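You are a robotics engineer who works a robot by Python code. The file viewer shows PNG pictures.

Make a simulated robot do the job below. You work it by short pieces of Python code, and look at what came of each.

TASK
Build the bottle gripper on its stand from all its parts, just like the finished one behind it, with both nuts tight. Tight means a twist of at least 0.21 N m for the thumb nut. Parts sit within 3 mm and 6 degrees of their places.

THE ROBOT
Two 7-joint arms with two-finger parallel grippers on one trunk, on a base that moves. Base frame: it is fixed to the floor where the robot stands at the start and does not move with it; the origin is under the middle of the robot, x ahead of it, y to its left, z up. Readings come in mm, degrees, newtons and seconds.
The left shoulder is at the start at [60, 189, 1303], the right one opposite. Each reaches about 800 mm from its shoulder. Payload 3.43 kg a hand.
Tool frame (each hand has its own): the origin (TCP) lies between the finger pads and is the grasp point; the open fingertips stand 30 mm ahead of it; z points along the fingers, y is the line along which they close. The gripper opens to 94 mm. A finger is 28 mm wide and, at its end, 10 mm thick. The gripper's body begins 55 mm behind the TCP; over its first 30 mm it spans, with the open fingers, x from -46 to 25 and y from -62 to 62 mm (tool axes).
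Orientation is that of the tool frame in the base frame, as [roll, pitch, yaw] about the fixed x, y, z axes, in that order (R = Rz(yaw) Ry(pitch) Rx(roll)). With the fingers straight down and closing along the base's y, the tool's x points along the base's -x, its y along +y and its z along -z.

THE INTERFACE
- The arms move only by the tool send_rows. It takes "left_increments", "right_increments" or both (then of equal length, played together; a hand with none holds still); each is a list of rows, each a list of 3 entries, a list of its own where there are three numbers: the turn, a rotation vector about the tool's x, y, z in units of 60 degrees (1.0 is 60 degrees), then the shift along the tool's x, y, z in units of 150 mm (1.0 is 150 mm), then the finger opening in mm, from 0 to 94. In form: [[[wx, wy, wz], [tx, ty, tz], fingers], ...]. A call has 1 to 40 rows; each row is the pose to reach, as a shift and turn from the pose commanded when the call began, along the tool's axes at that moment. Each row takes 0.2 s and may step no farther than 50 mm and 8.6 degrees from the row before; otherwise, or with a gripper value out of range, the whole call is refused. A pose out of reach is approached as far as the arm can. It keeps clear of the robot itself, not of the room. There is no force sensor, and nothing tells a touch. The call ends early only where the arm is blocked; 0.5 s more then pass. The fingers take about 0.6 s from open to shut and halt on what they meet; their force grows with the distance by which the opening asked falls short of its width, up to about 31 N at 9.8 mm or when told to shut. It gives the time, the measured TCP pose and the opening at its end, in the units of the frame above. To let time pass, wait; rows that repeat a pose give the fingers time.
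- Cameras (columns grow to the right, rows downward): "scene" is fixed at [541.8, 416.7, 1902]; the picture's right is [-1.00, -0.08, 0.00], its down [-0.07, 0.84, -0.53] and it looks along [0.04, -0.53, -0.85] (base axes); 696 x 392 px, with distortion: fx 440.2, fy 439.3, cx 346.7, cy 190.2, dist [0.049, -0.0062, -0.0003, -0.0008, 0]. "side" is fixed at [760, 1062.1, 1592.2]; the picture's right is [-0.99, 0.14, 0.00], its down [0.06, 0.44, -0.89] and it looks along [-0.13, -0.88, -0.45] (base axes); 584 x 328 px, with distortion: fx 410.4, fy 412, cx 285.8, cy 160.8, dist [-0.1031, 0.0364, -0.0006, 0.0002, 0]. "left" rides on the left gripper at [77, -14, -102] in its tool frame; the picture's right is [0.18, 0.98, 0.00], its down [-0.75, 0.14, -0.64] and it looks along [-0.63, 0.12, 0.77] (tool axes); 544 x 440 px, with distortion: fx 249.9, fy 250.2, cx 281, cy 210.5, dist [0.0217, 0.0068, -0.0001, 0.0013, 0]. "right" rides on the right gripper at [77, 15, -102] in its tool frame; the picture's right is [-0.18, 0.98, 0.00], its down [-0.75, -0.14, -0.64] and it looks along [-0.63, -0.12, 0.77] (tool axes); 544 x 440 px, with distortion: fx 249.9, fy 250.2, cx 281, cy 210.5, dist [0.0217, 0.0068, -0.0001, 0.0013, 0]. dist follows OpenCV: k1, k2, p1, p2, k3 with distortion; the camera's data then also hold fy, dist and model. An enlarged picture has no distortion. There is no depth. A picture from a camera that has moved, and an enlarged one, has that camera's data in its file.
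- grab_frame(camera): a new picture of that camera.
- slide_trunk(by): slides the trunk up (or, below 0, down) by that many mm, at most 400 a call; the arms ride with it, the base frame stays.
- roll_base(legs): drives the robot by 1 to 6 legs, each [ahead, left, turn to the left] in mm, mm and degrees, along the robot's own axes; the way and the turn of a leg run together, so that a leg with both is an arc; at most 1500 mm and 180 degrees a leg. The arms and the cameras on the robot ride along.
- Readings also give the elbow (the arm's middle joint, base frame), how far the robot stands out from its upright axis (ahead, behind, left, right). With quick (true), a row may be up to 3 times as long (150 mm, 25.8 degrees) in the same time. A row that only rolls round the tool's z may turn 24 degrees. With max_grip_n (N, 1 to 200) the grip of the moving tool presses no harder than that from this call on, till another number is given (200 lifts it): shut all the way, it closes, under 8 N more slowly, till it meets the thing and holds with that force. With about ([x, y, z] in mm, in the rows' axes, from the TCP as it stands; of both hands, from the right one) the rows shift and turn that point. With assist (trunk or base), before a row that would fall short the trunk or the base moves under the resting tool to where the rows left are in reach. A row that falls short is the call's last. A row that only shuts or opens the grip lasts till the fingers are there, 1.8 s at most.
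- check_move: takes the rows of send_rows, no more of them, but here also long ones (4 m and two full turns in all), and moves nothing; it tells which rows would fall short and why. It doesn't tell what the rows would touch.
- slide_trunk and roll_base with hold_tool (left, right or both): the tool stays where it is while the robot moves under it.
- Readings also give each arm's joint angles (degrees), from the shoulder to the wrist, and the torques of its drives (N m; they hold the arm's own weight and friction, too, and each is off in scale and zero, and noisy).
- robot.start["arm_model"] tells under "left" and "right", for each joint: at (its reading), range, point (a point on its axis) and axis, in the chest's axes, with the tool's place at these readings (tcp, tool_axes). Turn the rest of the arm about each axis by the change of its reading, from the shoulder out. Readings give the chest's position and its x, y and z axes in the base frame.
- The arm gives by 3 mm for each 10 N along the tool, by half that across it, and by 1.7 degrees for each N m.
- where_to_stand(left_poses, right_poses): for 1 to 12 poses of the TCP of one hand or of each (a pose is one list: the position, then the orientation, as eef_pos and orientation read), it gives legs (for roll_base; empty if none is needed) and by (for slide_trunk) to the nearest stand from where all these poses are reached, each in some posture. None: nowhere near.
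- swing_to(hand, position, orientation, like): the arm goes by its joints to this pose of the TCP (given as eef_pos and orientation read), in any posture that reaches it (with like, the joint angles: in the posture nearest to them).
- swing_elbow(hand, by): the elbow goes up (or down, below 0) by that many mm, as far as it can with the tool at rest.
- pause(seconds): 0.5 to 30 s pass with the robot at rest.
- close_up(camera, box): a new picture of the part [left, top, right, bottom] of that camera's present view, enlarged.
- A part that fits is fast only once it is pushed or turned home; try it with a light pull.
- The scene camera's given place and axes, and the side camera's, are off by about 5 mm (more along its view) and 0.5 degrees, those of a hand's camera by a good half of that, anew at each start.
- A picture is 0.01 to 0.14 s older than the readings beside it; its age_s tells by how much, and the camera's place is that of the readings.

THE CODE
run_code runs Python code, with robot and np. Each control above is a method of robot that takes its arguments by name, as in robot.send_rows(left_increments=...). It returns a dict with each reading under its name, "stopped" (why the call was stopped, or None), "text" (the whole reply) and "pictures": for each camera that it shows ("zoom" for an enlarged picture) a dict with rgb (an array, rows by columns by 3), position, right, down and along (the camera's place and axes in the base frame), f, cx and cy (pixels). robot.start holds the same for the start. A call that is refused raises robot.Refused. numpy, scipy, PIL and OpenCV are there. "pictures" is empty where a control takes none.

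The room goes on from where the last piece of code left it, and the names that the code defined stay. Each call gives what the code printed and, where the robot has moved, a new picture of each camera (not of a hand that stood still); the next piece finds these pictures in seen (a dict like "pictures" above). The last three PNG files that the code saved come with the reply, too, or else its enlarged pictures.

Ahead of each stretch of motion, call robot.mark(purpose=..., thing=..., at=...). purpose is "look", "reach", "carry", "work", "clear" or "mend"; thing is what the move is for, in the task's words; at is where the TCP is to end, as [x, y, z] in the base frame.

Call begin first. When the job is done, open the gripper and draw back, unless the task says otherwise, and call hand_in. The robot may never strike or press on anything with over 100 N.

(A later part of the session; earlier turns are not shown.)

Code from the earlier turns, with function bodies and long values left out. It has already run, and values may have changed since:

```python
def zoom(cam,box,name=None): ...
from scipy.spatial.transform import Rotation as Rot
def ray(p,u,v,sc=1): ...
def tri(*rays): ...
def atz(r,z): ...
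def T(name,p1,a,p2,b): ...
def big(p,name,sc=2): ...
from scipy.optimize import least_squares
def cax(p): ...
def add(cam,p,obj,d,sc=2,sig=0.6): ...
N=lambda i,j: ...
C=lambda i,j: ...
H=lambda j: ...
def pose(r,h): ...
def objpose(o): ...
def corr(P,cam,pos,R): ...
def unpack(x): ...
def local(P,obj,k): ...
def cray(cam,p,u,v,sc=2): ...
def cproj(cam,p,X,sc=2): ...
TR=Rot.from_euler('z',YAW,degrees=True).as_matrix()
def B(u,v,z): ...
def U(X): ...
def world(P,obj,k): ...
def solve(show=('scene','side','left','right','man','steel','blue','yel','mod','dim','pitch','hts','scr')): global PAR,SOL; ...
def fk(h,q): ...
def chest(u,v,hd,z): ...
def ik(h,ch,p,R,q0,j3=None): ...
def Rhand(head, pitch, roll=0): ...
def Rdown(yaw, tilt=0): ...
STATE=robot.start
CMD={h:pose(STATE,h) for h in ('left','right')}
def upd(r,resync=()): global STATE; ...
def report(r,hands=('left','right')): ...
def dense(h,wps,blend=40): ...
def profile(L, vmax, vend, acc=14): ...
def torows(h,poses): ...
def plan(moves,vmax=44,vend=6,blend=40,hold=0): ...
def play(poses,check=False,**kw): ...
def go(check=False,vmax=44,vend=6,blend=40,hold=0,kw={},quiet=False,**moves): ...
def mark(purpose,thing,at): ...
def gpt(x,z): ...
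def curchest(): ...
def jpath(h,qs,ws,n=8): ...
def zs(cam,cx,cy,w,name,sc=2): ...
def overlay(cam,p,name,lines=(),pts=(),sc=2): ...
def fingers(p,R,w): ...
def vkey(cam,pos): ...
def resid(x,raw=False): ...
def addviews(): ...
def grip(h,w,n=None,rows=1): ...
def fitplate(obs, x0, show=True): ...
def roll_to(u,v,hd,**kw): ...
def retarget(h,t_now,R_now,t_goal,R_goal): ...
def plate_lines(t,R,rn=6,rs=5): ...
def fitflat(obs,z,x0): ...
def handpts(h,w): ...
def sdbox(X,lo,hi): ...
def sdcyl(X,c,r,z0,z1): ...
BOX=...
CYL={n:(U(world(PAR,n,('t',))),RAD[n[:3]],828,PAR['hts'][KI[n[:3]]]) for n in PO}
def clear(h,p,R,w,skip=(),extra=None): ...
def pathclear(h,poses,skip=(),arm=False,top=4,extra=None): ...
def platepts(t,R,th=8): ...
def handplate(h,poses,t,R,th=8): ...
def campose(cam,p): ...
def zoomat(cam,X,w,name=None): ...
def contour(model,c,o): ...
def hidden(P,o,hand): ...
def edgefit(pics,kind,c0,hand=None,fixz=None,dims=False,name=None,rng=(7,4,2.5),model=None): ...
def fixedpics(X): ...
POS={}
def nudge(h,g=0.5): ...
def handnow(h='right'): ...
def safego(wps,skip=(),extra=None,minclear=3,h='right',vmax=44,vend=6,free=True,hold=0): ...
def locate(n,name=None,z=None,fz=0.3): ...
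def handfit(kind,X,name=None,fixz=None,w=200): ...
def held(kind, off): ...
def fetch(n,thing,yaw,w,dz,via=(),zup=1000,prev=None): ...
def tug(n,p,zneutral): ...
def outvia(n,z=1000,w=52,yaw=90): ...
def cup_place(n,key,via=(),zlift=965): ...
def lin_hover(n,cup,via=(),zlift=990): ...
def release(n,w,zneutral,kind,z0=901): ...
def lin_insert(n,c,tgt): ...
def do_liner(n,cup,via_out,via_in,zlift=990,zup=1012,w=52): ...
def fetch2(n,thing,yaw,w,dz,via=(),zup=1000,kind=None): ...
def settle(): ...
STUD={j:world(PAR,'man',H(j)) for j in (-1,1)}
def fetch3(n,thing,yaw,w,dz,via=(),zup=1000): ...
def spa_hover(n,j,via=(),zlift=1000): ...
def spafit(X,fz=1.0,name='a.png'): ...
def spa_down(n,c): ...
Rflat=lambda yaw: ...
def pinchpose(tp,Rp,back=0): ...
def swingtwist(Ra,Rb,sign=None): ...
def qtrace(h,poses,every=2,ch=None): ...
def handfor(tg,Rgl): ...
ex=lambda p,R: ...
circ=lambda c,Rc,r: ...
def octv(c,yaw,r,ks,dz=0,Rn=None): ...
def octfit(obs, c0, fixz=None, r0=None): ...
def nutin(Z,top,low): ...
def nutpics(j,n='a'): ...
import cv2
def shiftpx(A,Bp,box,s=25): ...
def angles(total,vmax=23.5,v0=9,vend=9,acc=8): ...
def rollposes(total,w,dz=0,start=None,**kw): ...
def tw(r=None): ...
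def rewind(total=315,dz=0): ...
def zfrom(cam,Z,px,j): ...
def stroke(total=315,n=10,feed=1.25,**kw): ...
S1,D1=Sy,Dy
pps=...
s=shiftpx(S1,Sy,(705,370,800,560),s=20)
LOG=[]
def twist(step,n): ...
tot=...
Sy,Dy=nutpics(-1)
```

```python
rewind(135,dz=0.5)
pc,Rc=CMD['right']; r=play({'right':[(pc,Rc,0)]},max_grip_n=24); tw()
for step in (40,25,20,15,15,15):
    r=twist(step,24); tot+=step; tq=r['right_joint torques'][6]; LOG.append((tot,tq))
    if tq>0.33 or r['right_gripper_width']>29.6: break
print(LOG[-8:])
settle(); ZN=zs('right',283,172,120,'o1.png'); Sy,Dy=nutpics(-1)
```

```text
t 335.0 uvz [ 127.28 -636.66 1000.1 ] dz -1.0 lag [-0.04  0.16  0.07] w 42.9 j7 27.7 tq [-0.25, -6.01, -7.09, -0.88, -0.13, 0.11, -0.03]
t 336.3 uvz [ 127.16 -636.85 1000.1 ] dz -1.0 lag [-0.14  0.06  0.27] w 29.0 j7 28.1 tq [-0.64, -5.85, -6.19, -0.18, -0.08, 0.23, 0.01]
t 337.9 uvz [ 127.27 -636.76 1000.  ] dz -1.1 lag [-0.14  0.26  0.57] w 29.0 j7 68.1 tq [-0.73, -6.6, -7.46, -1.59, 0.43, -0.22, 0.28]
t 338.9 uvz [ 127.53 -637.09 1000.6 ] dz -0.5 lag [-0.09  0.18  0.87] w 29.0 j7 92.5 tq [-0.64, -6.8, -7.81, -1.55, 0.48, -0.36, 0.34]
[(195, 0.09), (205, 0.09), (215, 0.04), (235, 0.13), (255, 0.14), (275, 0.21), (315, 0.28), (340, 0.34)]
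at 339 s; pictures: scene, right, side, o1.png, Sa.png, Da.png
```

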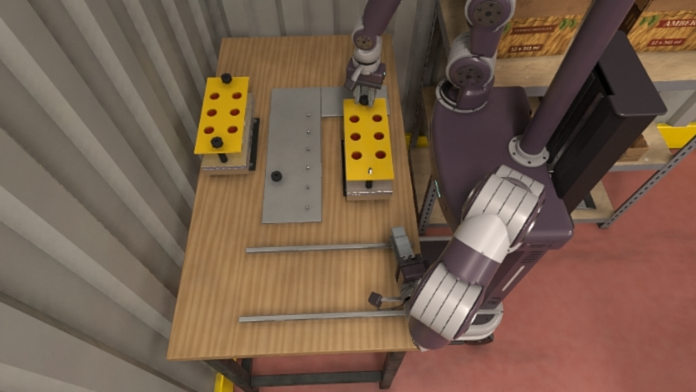

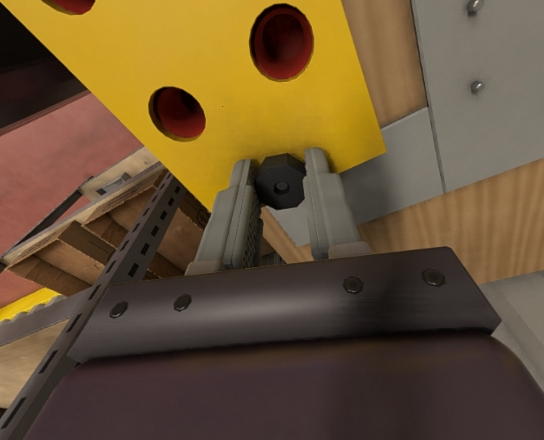

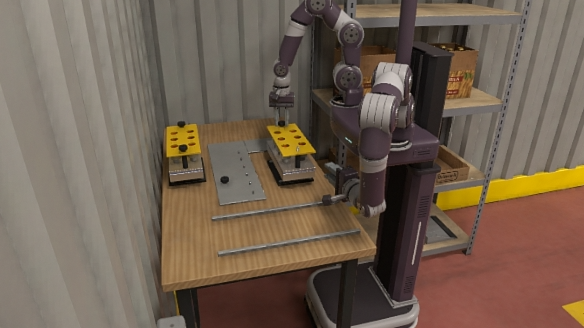

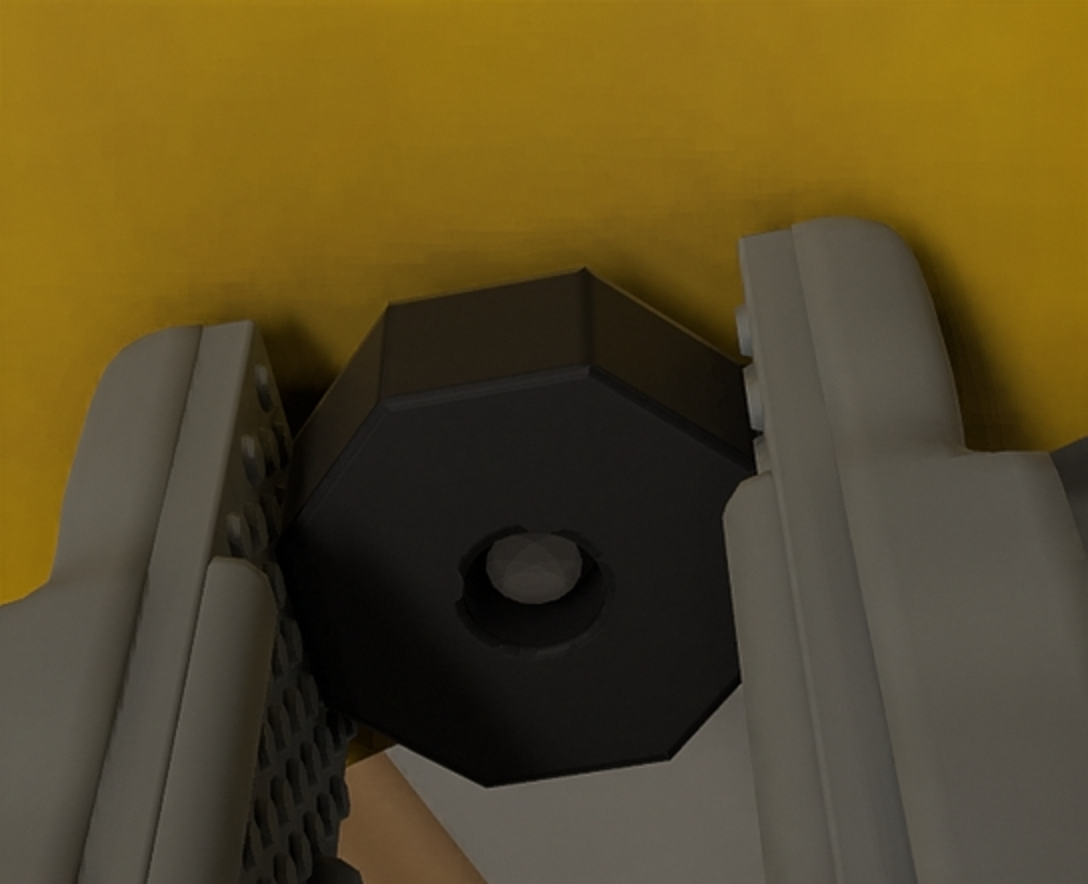

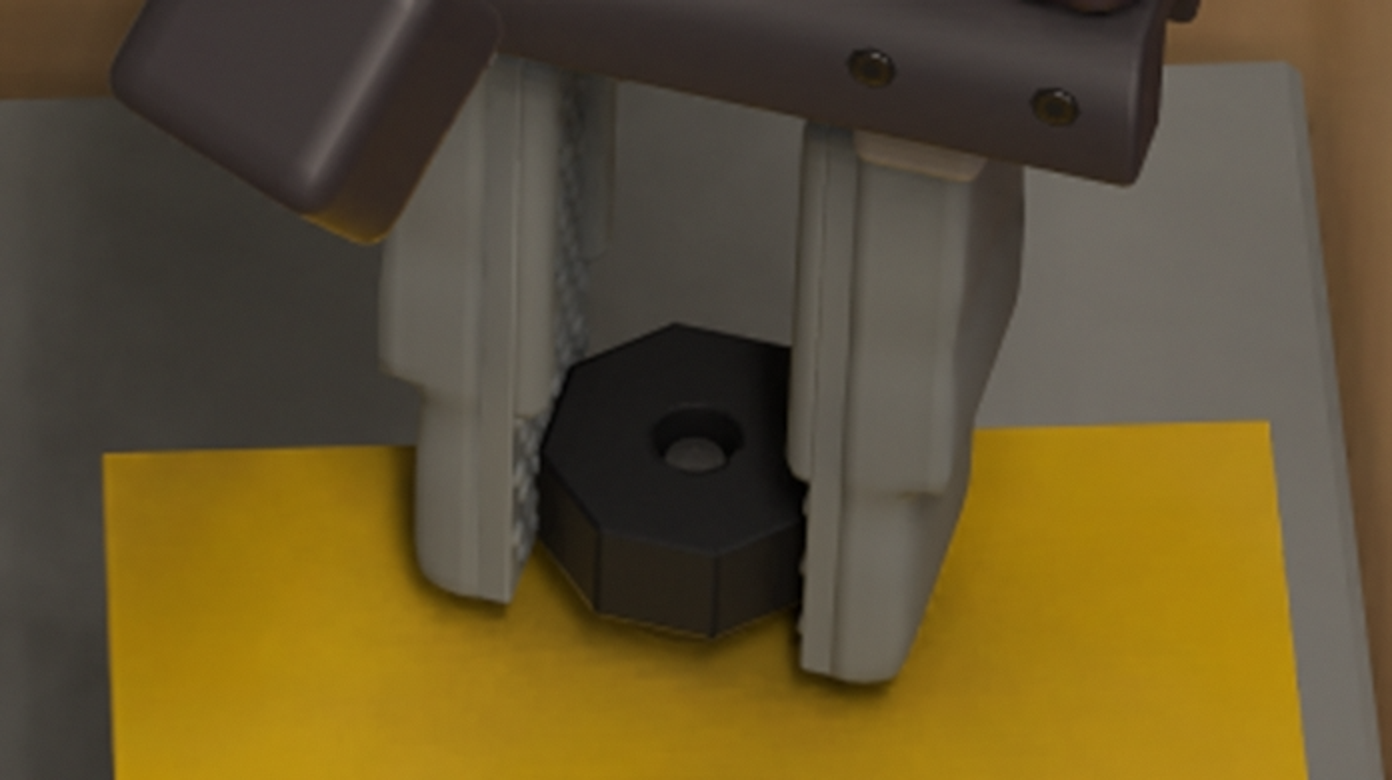

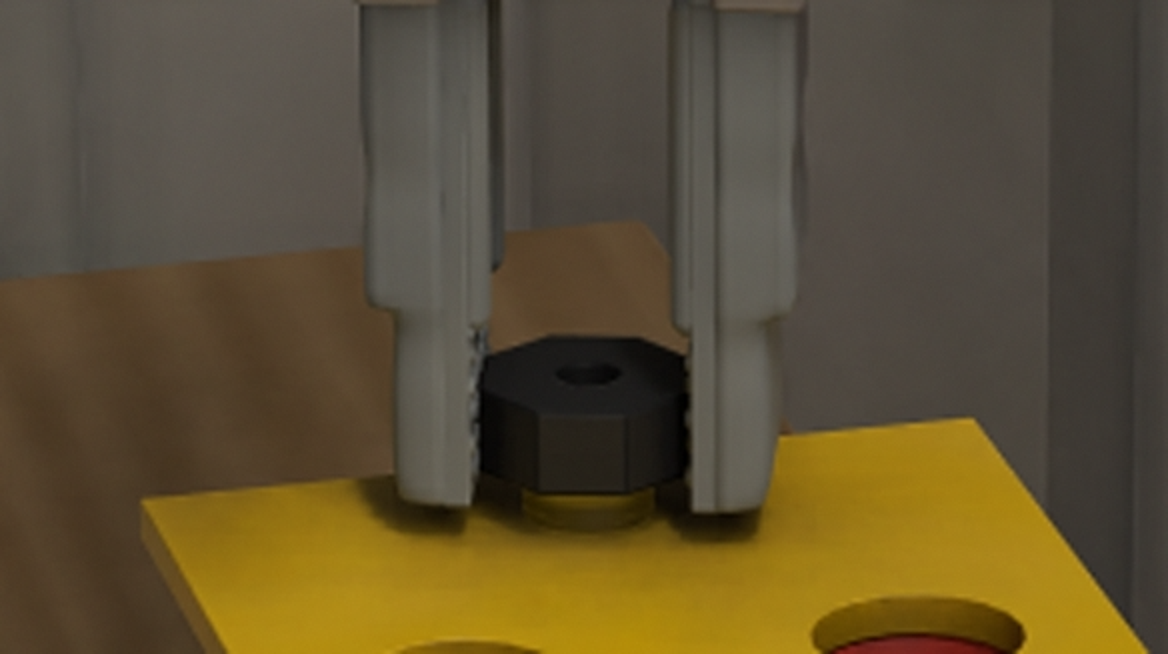

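```python
REF_S=zoomat('scene',STUD[1]+[0,0,-10],50); REF_D=zoomat('side',STUD[1]+[0,0,-20],40)
pc,Rc=CMD['right']
CYL['nutB']=(U(STUD[-1]),16,965,985)
mark('clear','thumb nut',pc+[0,0,35])
grip('right',44)
RA=Rdown(26.4); gA=POS['nutA']+[0,0,16.5]
y0=np.degrees(np.arctan2(*((-Rc[:,0]@TR)[[1,0]]))); print('yaw',y0)
mark('reach','thumb nut',gA)
safego([(pc+[0,0,42],Rc,44,14),(B(255,-565,1035),Rdown(-45),45,50),(B(372,-490,935),Rdown(14),46,25),(gA+[0,0,23],RA,46)],skip=['tray1','table','nutB'],vend=6,minclear=3)
settle()
ZA=zoomat('right',POS['nutA']-[0,0,6],110,'o1.png'); Sy,Dy=nutpics(-1); FAR_S,FAR_D=Sy,Dy
```

```text
width 44.0 t 340.2 [-0.04, -5.43, -6.87, -1.28, -0.12, -0.06, -0.07]
yaw -110.13009642185781
right clearances [('yel', 4.7), ('nutA', 11.9), ('spaB', 16.3)]
t 345.0 stopped None base [-174.11 -373.38] -0.4 chest z 1176.5
right uvz [ 384.96 -479.86  888.1 ] err [0.67 1.65 0.6 ] [-0.22 -0.22  0.14] w 45.2 q [-9.5, 56.8, 18.6, 62.3, -0.3, 42.0, -17.1] tq [-0.47, -15.32, -9.75, -2.22, -0.14, -0.04, 0.04]
at 345 s; pictures: scene, right, side, o1.png, Sa.png, Da.png
```

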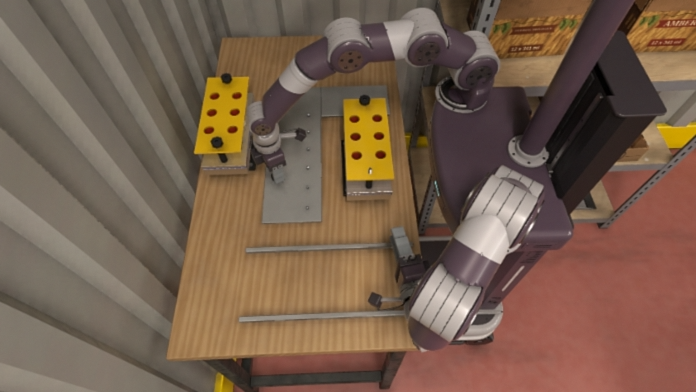

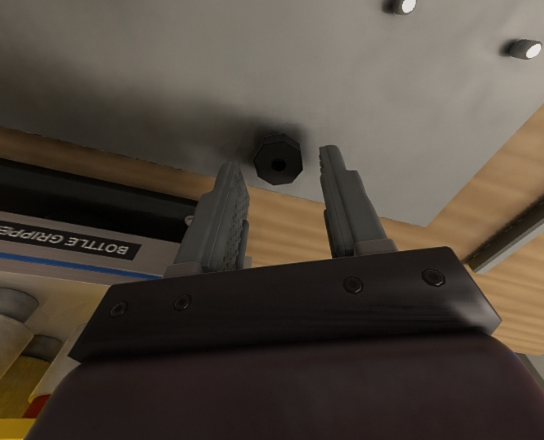

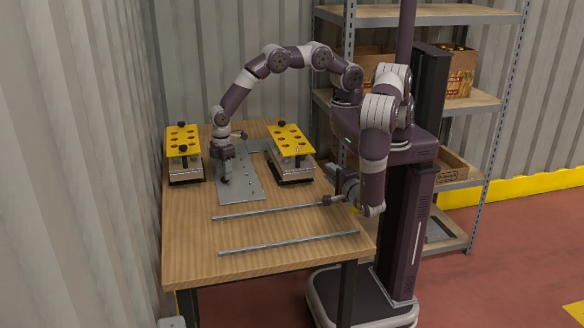

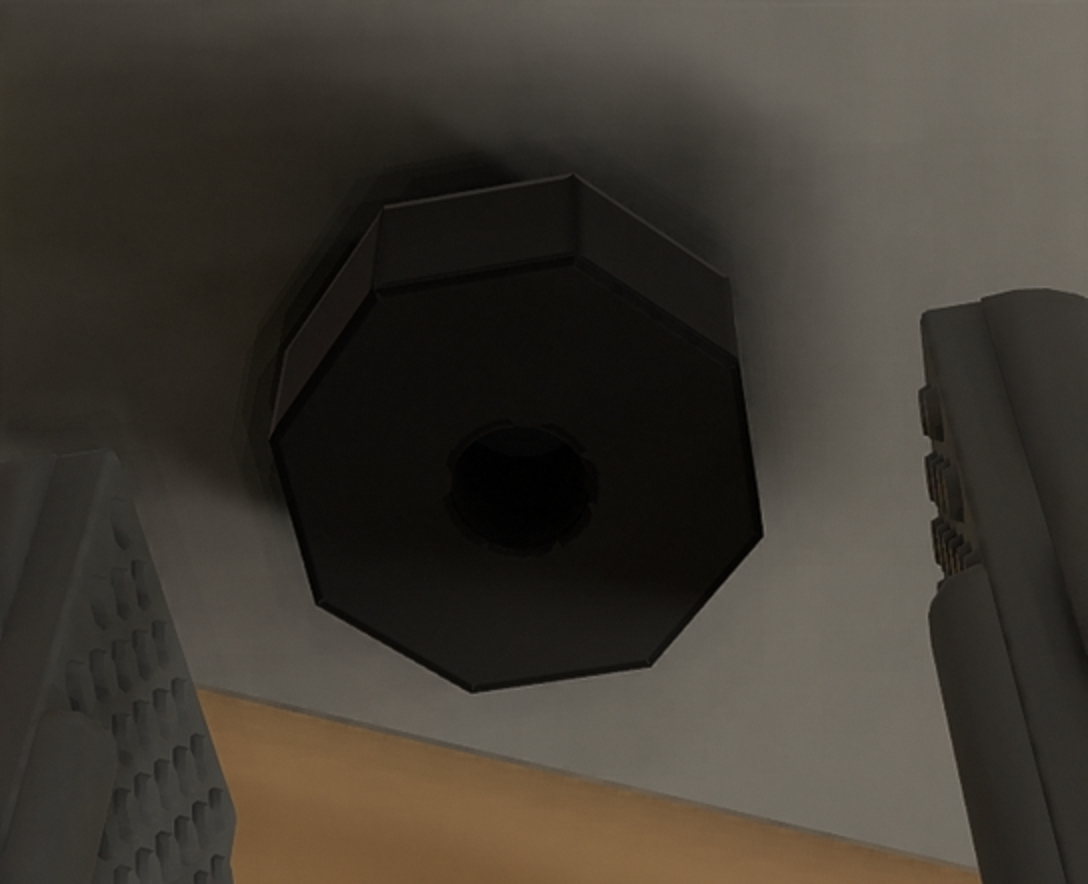

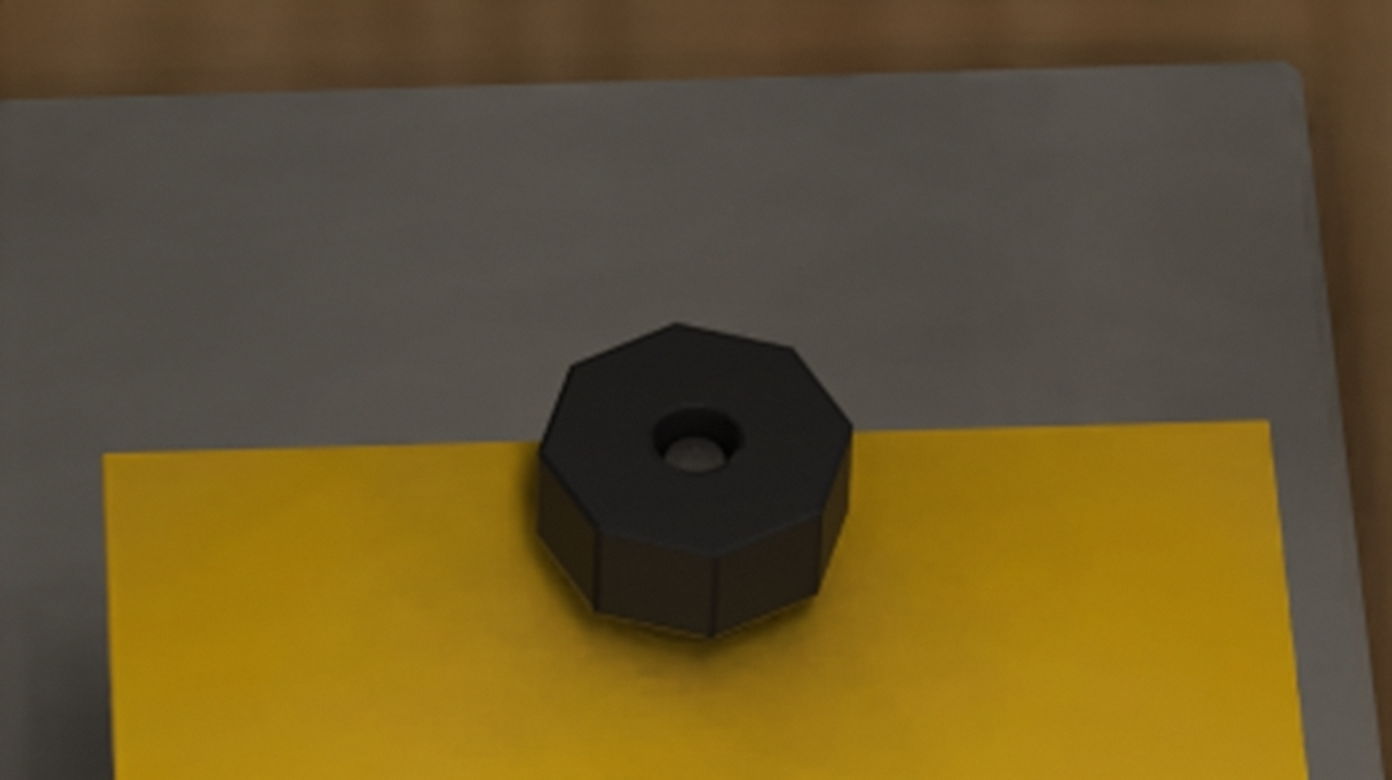

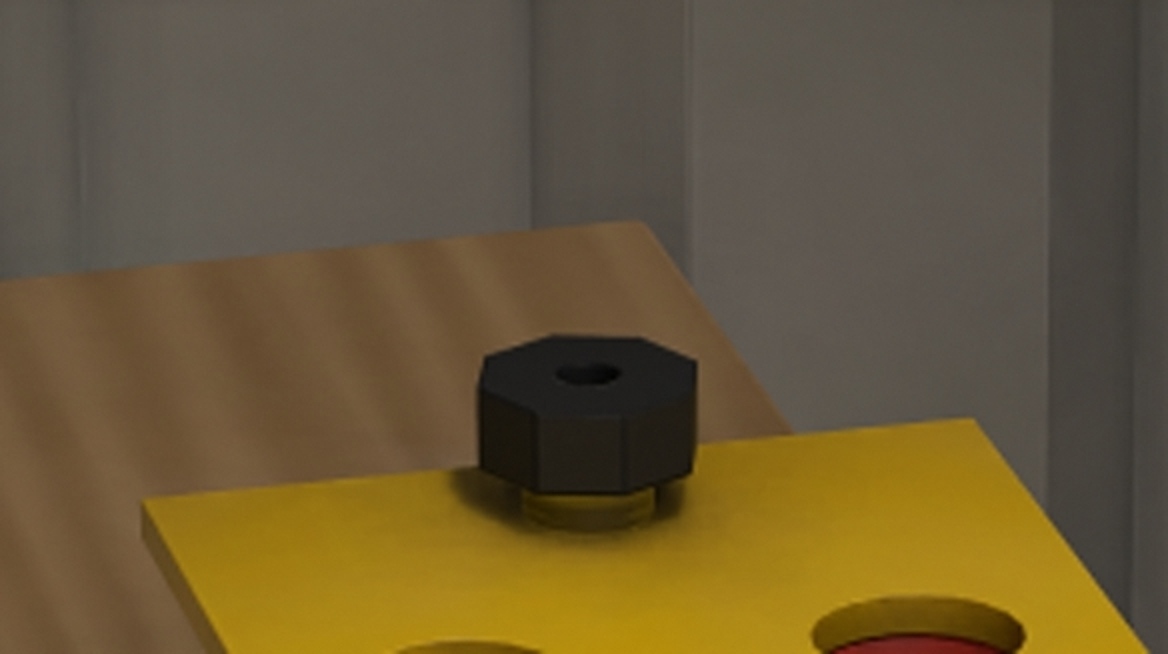

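```python
MR=np.array([[-0.18,0.98,0.0],[-0.75,-0.14,-0.64],[-0.63,-0.12,0.77]]).T
u_,_,vt=np.linalg.svd(MR); MR=u_@vt; MP=np.array([77,15,-102.])
def toolof(Z):
    R=cax(Z)@MR.T; return np.array(Z['position'],float)-R@MP,R
def nutin2(Z,top,low):
    p,R=toolof(Z)
    def f(x):
        Rn=R@np.diag([1.,-1,-1])@Rot.from_euler('xy',x[4:6],degrees=True).as_matrix(); r=[]
        for px,dz in ((top,0),(low,-12)):
            uv=cproj('right',Z,octv(p+R@x[:3],x[3],16,range(8),dz,Rn)); px=np.array(px,float)
            d=px[:,None]-uv[None]; k=np.linalg.norm(d,axis=2).argmin(1); r+=list(d[np.arange(len(px)),k].ravel()/17)
        return np.r_[r,x[4:6]*0.3]
    s=min([least_squares(f,[0,0,z,0,0,0]) for z in (15,28,40)],key=lambda s:s.cost); print('nut in tool',s.x,'rms',np.sqrt((s.fun**2).mean()).round(2)); return s.x
ref=nutin2(ZN,[(385,405),(590,367),(669,760),(487,787),(278,543)],[(388,305),(585,268)])
xa=nutin2(ZA,[(375,293),(577,256),(739,361),(763,536),(652,666),(473,692),(316,601),(270,440)],[(384,207),(575,174),(729,278),(286,351)])
p,R=toolof(ZA); print(U(p),U(p+R@xa[:3]),U(CMD['right'][0]))
```

```text
nut in tool [-1.5   0.21 15.87  0.61  0.18  0.05] rms 0.12
nut in tool [ 0.57 -1.52 39.25 -0.19 -0.03 -0.12] rms 0.07
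[ 384.86 -481.14  886.63] [ 385.11 -482.8   847.38] [ 384.62 -480.68  887.8 ]
at 345 s; pictures: none, as the robot has not moved
```

```python
pc,Rc=CMD['right']
g=pc+R@np.array([0.7,-1.4,22.7])
r=go(right=[(g,Rc,42)],vmax=12,vend=4)
grip('right',0,n=15)
w=STATE['right_gripper_width']; assert 28<w<31
OFF=np.array([0,0,16.3])
R1=Rdown(194); hov=STUD[1]+[0,0,20+28+16.3]
mark('carry','thumb nut',hov-[0,0,40])
pc,Rc=CMD['right']
BOX['lhand']=((20,-230,900),(200,0,1060))
wps=[(pc+[0,0,12],Rc,0,4),(B(355,-470,935),Rdown(55),0,30),(B(255,-435,1055),Rdown(120),0,45),(hov+TR@[8,-2,7],Rdown(188),0,6),(hov,R1,0)]
qtrace('right',plan({'right':wps})['right'],4)
safego(wps,skip=['tray1','table','nutA'],extra=held('nut',OFF),vend=5,minclear=3)
settle()
ZN=zs('right',283,172,120,'o1.png')
Sy=zoomat('scene',STUD[1]+[0,0,15],50,'Sy.png'); Dy=zoomat('side',STUD[1]+[0,0,20],44,'Dy.png')
```

```text
t 345.8 stopped None base [-174.11 -373.38] -0.4 chest z 1176.5
right uvz [ 386.36 -482.53  864.1 ] err [ 1.69 -0.26 -1.  ] [-0.16 -0.02  0.07] w 42.2 q [-9.3, 60.3, 18.7, 60.2, -0.4, 40.7, -17.2] tq [-0.76, -15.75, -9.45, -2.16, -0.2, 0.0, -0.02]
width 28.9 t 346.8 [-0.64, -14.94, -10.0, -2.41, -0.22, 0.12, 0.0]
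0 [ 384. -482.  877.] [ -9.  59.  19.  61.  -0.  41. -18.] 0.0
4 [ 356. -470.  932.] [-11.  47.  19.  74.   0.  41. -43.] 0.0
8 [ 310. -454.  988.] [-14.  34.  19.  87.   0.  40. -70.] 0.0
12 [ 264. -438. 1044.] [-18.  21.  19.  97.   0.  43. -97.] 0.0
16 [ 212. -423. 1054.] [ -23.   14.   19.  108.    0.   40. -122.] 0.0
20 [ 158. -409. 1054.] [ -29.    8.   19.  118.    0.   35. -146.] 0.0
24 [ 128. -401. 1047.] [ -34.    6.   19.  123.    0.   32. -160.] 0.0
25 [ 126. -401. 1046.] [ -34.    6.   19.  123.    0.   31. -161.] 0.0
right clearances [('model', 26.7), ('stud1', 27.5), ('yel', 42.7)]
t 352.5 stopped None base [-174.11 -373.38] -0.4 chest z 1176.2
right uvz [ 126.71 -400.8  1044.9 ] err [ 0.4  -0.19 -1.4 ] [0.   0.   0.14] w 28.8 q [-33.8, -0.2, 30.2, 116.2, 0.1, 33.7, -160.7] tq [-0.5, -6.68, -7.55, -2.02, -0.15, 0.02, 0.01]
at 352 s; pictures: scene, right, side, o1.png, Sy.png, Dy.png
```

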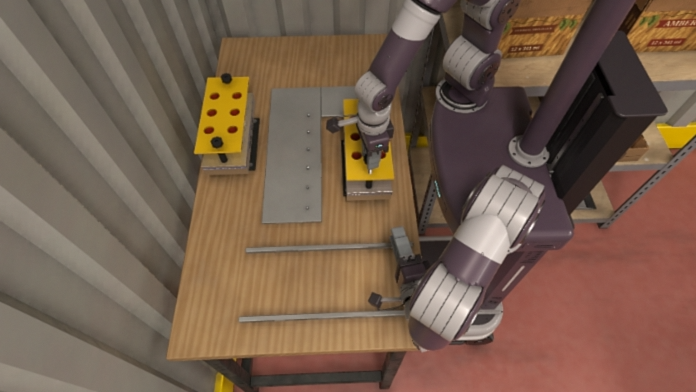

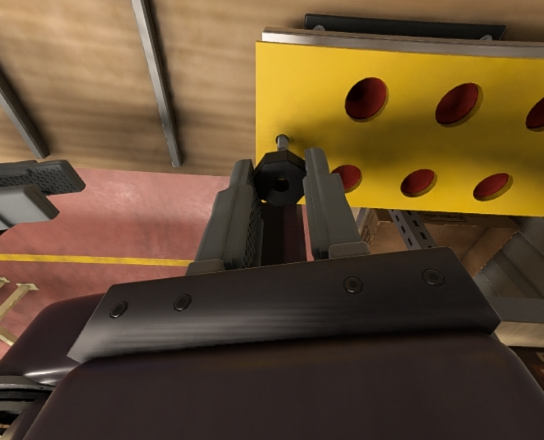

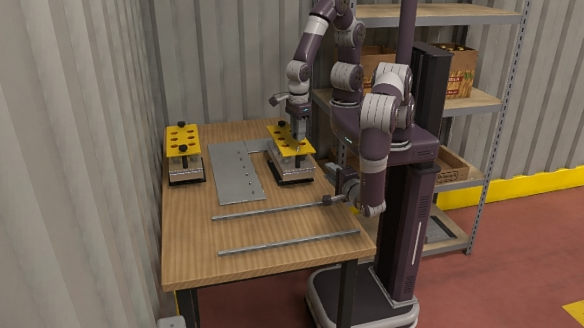

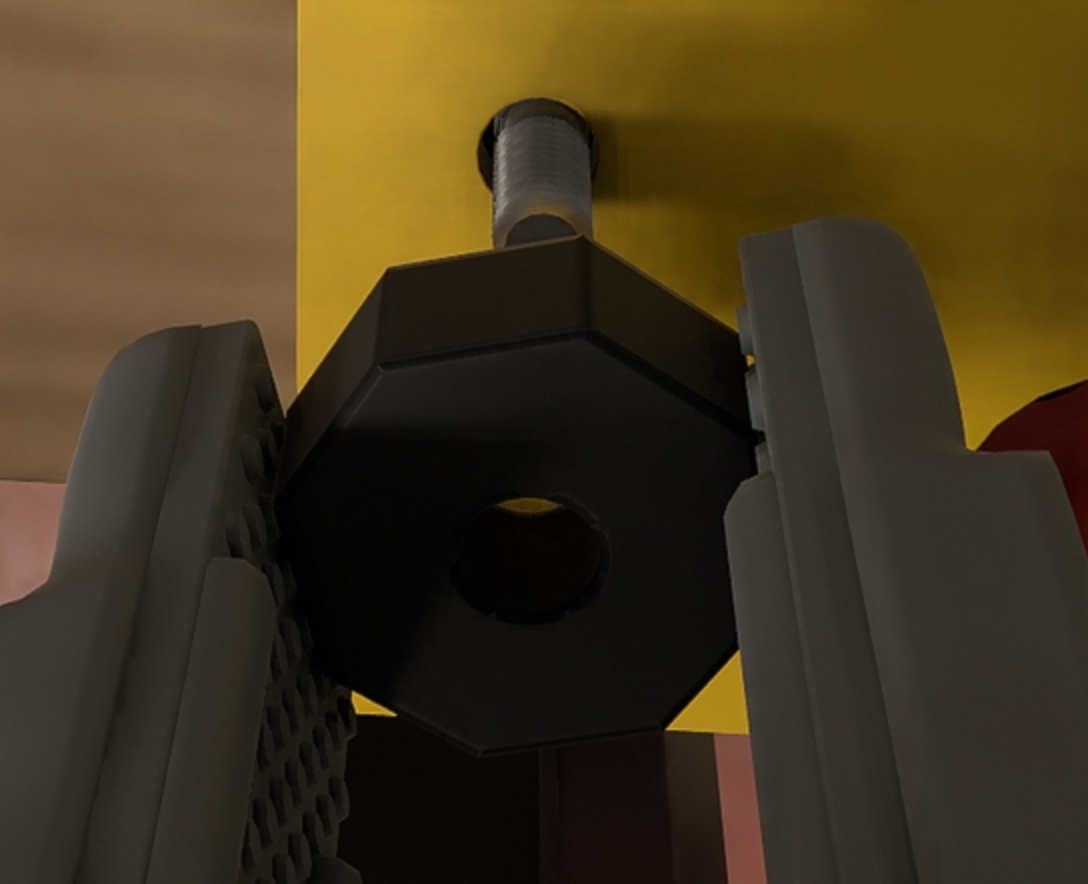

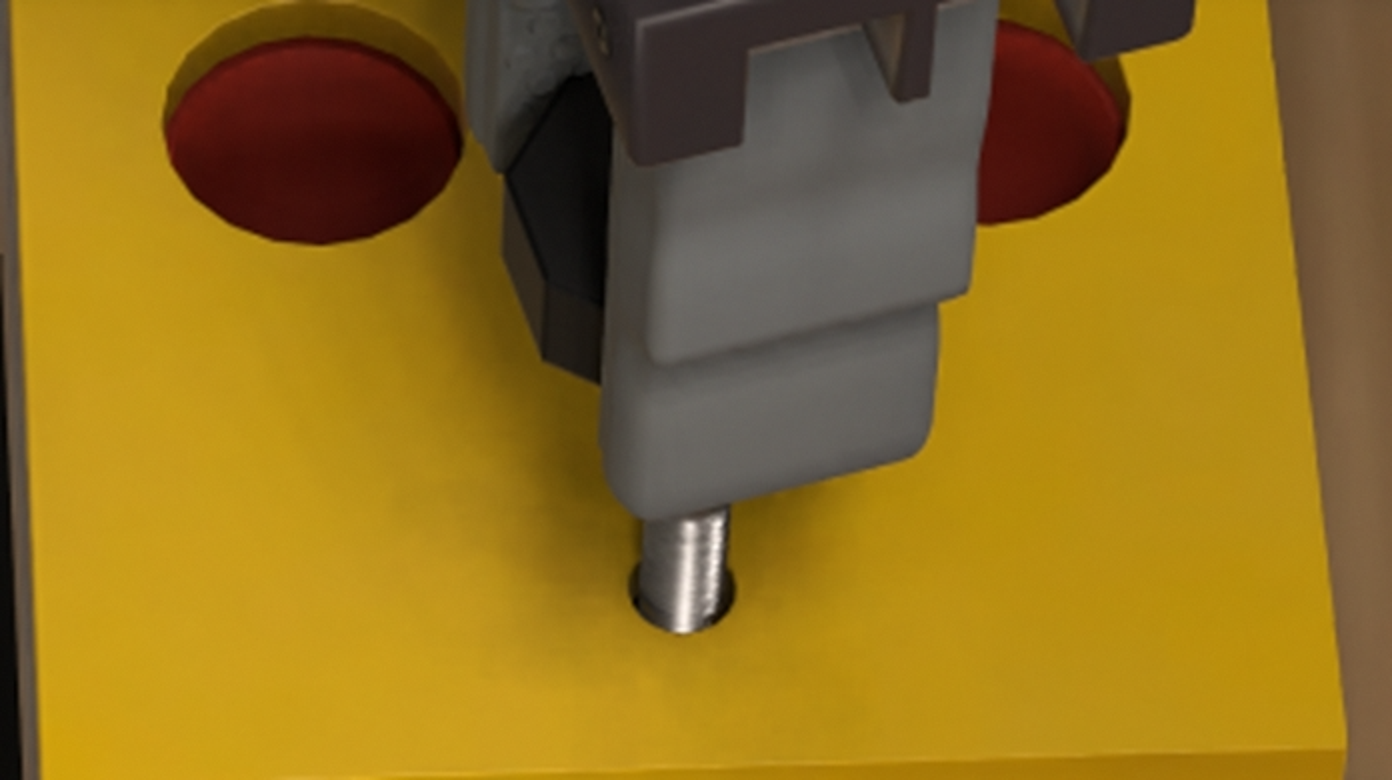

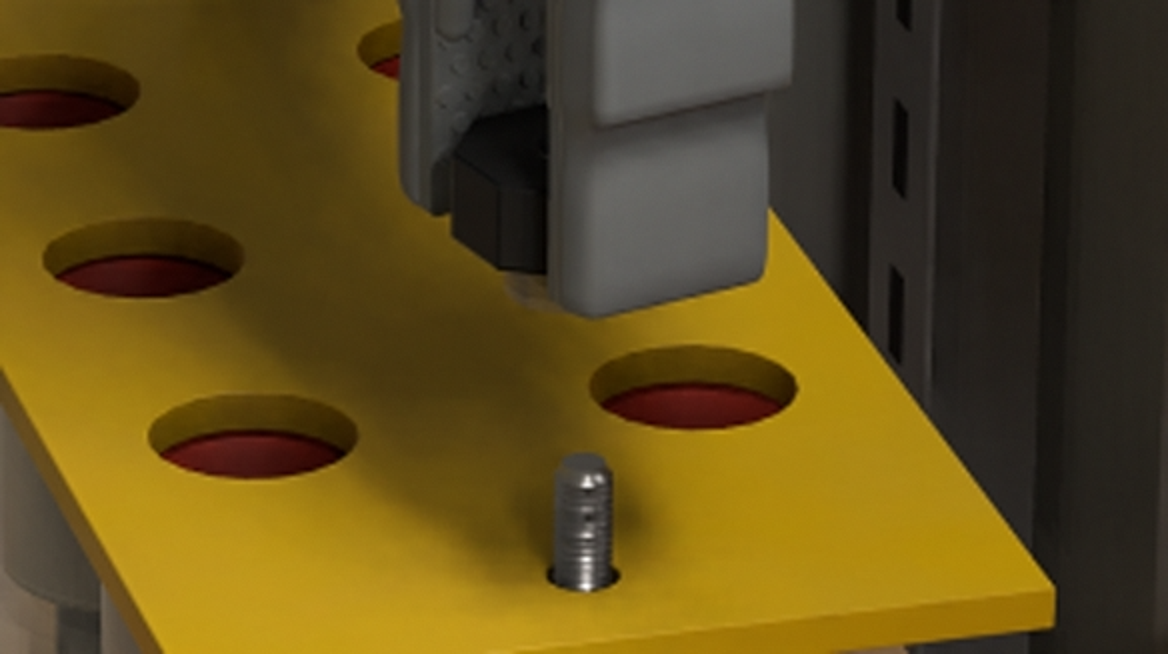

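```python
xi=nutin2(ZN,[(378,368),(587,331),(664,729),(482,757),(276,509)],[(386,268),(584,235)])
p,R=toolof(ZN)
oF=[('scene',Sy,2,[(506,176),(545,281),(557,88)],[(503,253),(542,358)]),('side',Dy,2,[(451,153),(499,183),(478,119)],[(451,232),(499,269)])]
xF=octfit(oF,p+R@xi[:3],r0=16)
print('tool from camera',U(p),'nut',U(p+R@xi[:3]))
for ztool in (982-p[2],982-xF[2]-xi[2]):
    Ps=atz(cray('right',ZN,543,247),p[2]+ztool); print('stud - nut axis',(Ps-(p+R@(xi[:3]+[0,0,46])))@TR)
print('fixed',(STUD[1]-xF[:3])@TR, cproj('side',Dy,STUD[1]), cproj('scene',Sy,STUD[1]-[0,0,16.4]))
```

```text
nut in tool [ 0.32  0.3  16.84  0.37 -0.04  0.02] rms 0.11
uvz [ 128.56 -399.22 1028.84] flat normal 14.6 r 15.95 head h 11.48 rms mm 0.4
tool from camera [ 126.51 -399.52 1044.04] nut [ 126.87 -399.73 1027.2 ]
stud - nut axis [-1.63 -1.06  0.8 ]
stud - nut axis [-2.45 -1.12 -0.84]
fixed [ -2.26  -1.39 -46.85] [582.39 465.49] [681.66 587.49]
at 352 s; pictures: none, as the robot has not moved
```

```python
pc,Rc=CMD['right']
d=TR@[-1.95,-1.05,0]
r=go(right=[(pc+d+[0,0,-12],Rc,0,5),(pc+d+[0,0,-24],Rc,0)],vmax=10,vend=3)
settle()
S0_,D0_=Sy,Dy
ZN=zs('right',283,172,120,'o1.png')
Sy=zoomat('scene',STUD[1]+[0,0,15],50,'Sy.png'); Dy=zoomat('side',STUD[1]+[0,0,20],44,'Dy.png')
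```

```text
t 353.6 stopped None base [-174.11 -373.38] -0.4 chest z 1176.2
right uvz [ 125.19 -400.93 1021.6 ] err [0.63 0.83 0.  ] [ 0.    0.   -0.03] w 28.8 q [-33.8, 1.9, 32.7, 116.3, 0.1, 29.1, -160.7] tq [-0.84, -6.76, -7.24, -1.72, -0.23, -0.06, -0.01]
at 354 s; pictures: scene, right, side, o1.png, Sy.png, Dy.png
```

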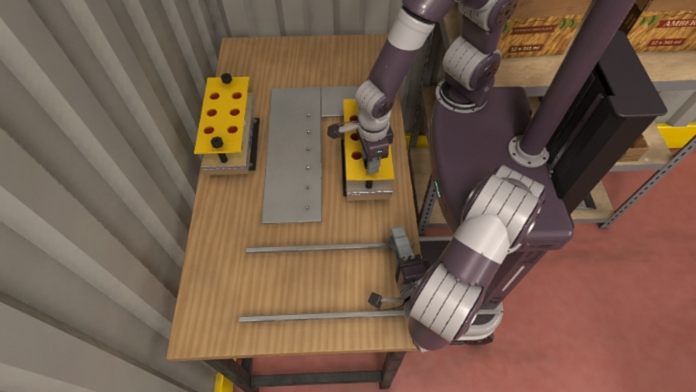

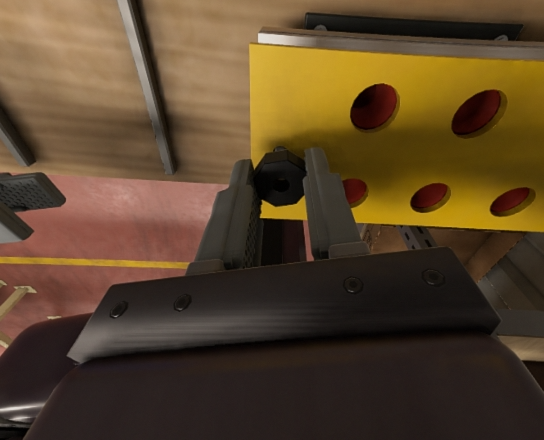

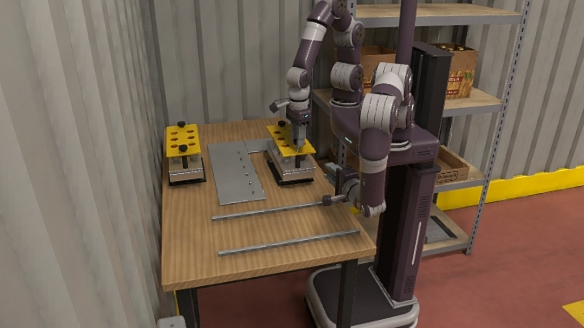

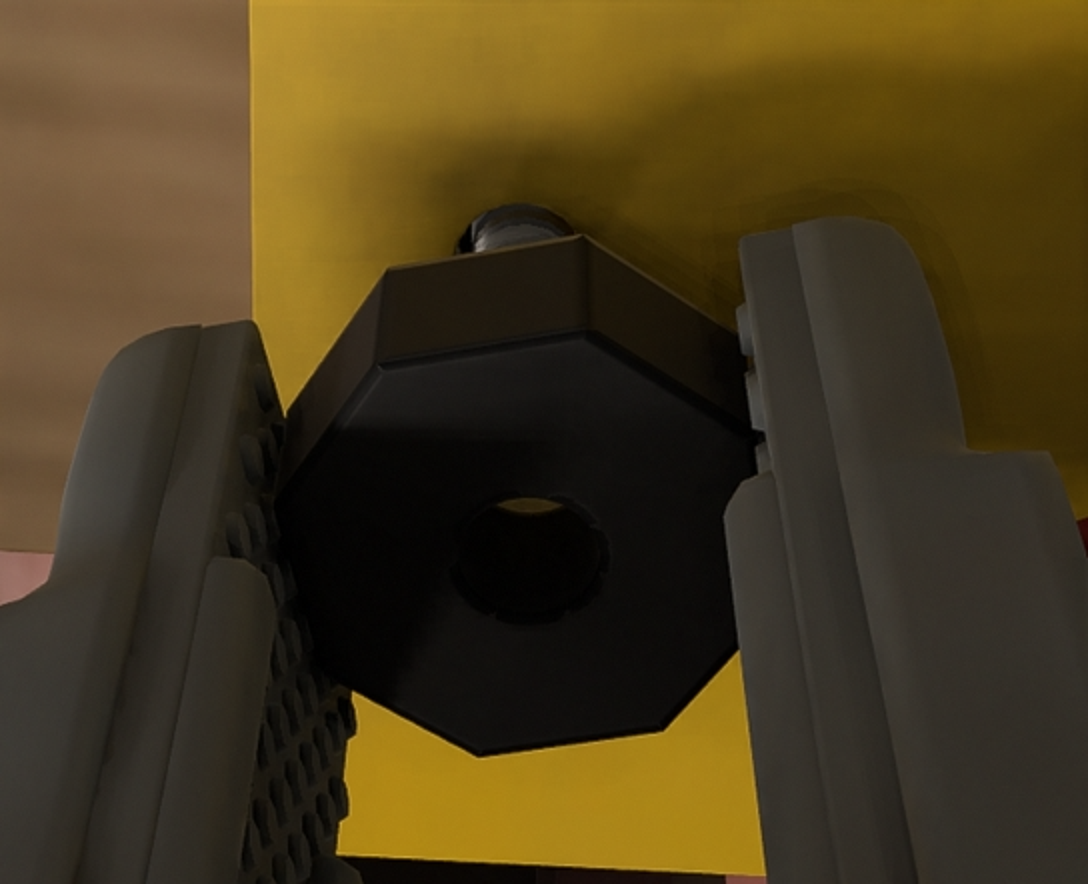

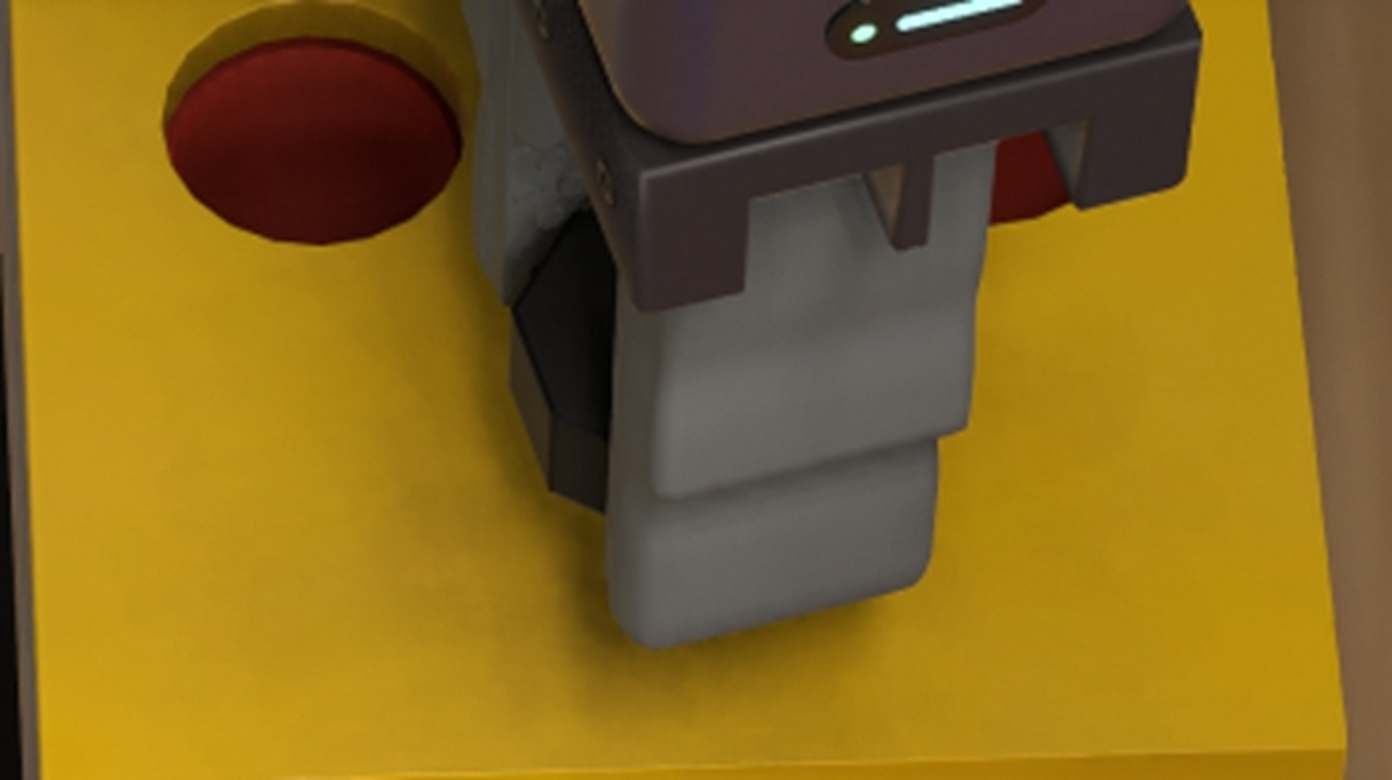

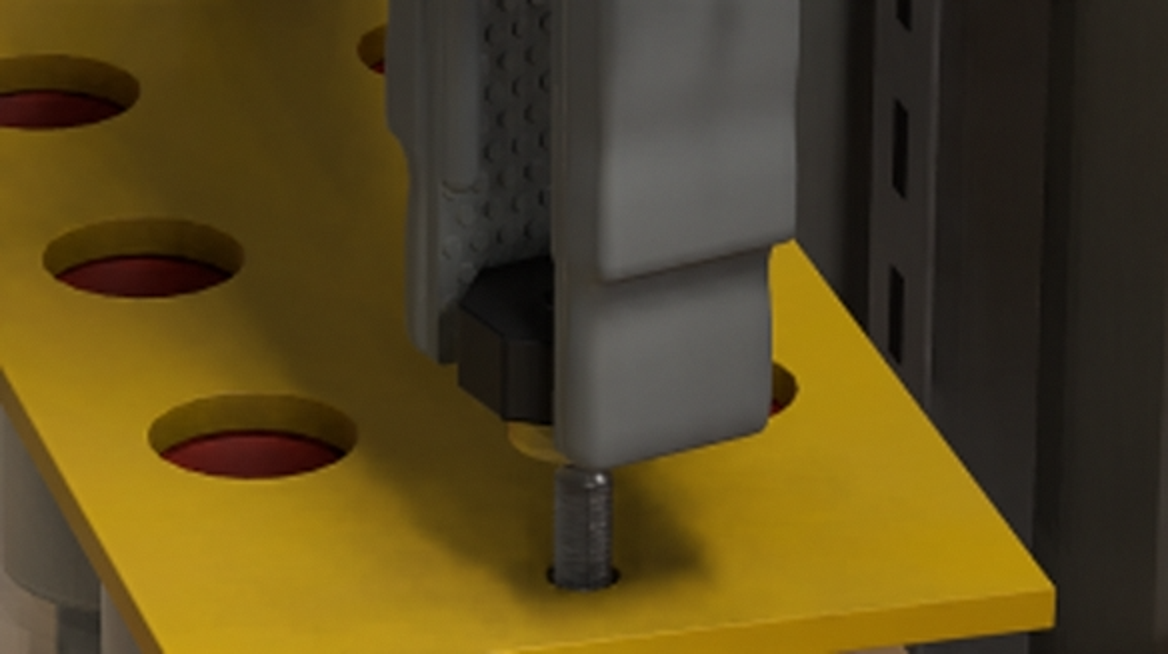

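```python
oF=[('scene',Sy,2,[(513,311),(553,415),(564,223)],[(510,386),(550,490)]),('side',Dy,2,[(458,305),(505,337),(484,271)],[(458,383),(505,421)])]
xF2=octfit(oF,xF[:3]-[0,0,23],r0=16)
print('fixed',(STUD[1]-xF2[:3])@TR)
p,R=toolof(ZN)
zc=965.6-(xF2[2]+xi[2])+p[2]
print('nut axis at plate level',cproj('right',ZN,p+R@np.r_[xi[:2],p[2]-zc]))
overlay('right',ZN,'o1.png',[circ(p+R@np.r_[xi[:2],p[2]-zc],np.eye(3),4)])
```

```text
uvz [ 127.09 -401.   1006.09] flat normal 14.7 r 15.95 head h 11.46 rms mm 0.38
fixed [ -0.79   0.39 -24.09]
nut axis at plate level [530.67 255.03]
at 354 s; pictures: o1.png
```

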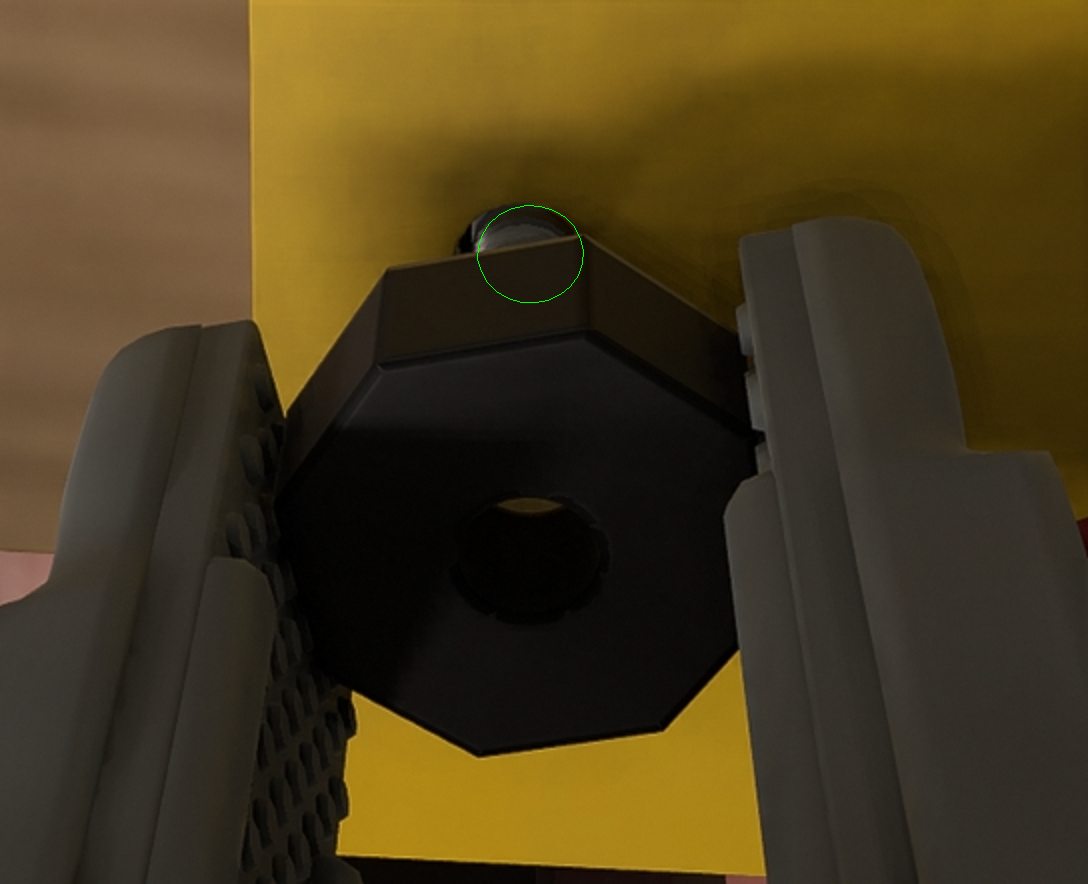

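```python
pc,Rc=CMD['right']; d=TR@[-0.65,0.35,0]; D0_=Dy
r=play({'right':[(pc+d*min(1,(i+1)/1.5)+[0,0,-z],Rc,0) for i,z in enumerate((2.5,5.5,9.5,13.5,16.3,18.2))]}); tw()
settle()
ZN=zs('right',283,172,120,None)
Dy=zoomat('side',STUD[1]+[0,0,20],44,'Dy.png')
a=np.asarray(D0_['rgb']).astype(np.float32); b=np.asarray(Dy['rgb']).astype(np.float32)
m=cv2.matchTemplate(b[125:290,215:290],a[130:205,226:276],cv2.TM_CCOEFF_NORMED); iy,ix=np.unravel_index(m.argmax(),m.shape)
ppm1=(cproj('side',Dy,STUD[1]-[0,0,1])-cproj('side',Dy,STUD[1]))[1]
down=2*(iy-5)/ppm1; print('nut down',down,m.max(),'top',xF2[2]-down)
if 14<down<17.5:
    pl=rollposes(322,0,v0=6,acc=6)
    pathclear('right',pl,skip=['nutA','stud1'],top=3)
    r=play({'right':pl},check=True); assert 'every row' in r['text']
    mark('work','thumb nut',CMD['right'][0])
    r=play({'right':pl}); tw(); settle()
    ZN=zs('right',283,172,120,'o1.png'); Sy,Dy=nutpics(1)
```

```text
t 354.9 uvz [ 124.07 -401.01 1006.8 ] dz 3.4 lag [-0.   -0.   -0.03] w 28.8 j7 -160.6 tq [-0.98, -2.87, -3.51, -0.14, -0.06, -0.43, 0.03]
nut down 15.545992058523378 0.9735084 top 990.5398336495896
right clearances [('yel', 7.1), ('spaA', 13.1), ('linA', 29.3)]
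17 rows: every row is in reach
t 358.7 uvz [ 126.24 -402.26 1005.6 ] dz 2.2 lag [ 0.3   0.   -0.13] w 28.8 j7 162.5 tq [-2.1, -4.36, -5.58, -0.47, 0.19, 0.07, -0.01]
at 359 s; pictures: scene, right, side, o1.png, Sa.png, Da.png
```

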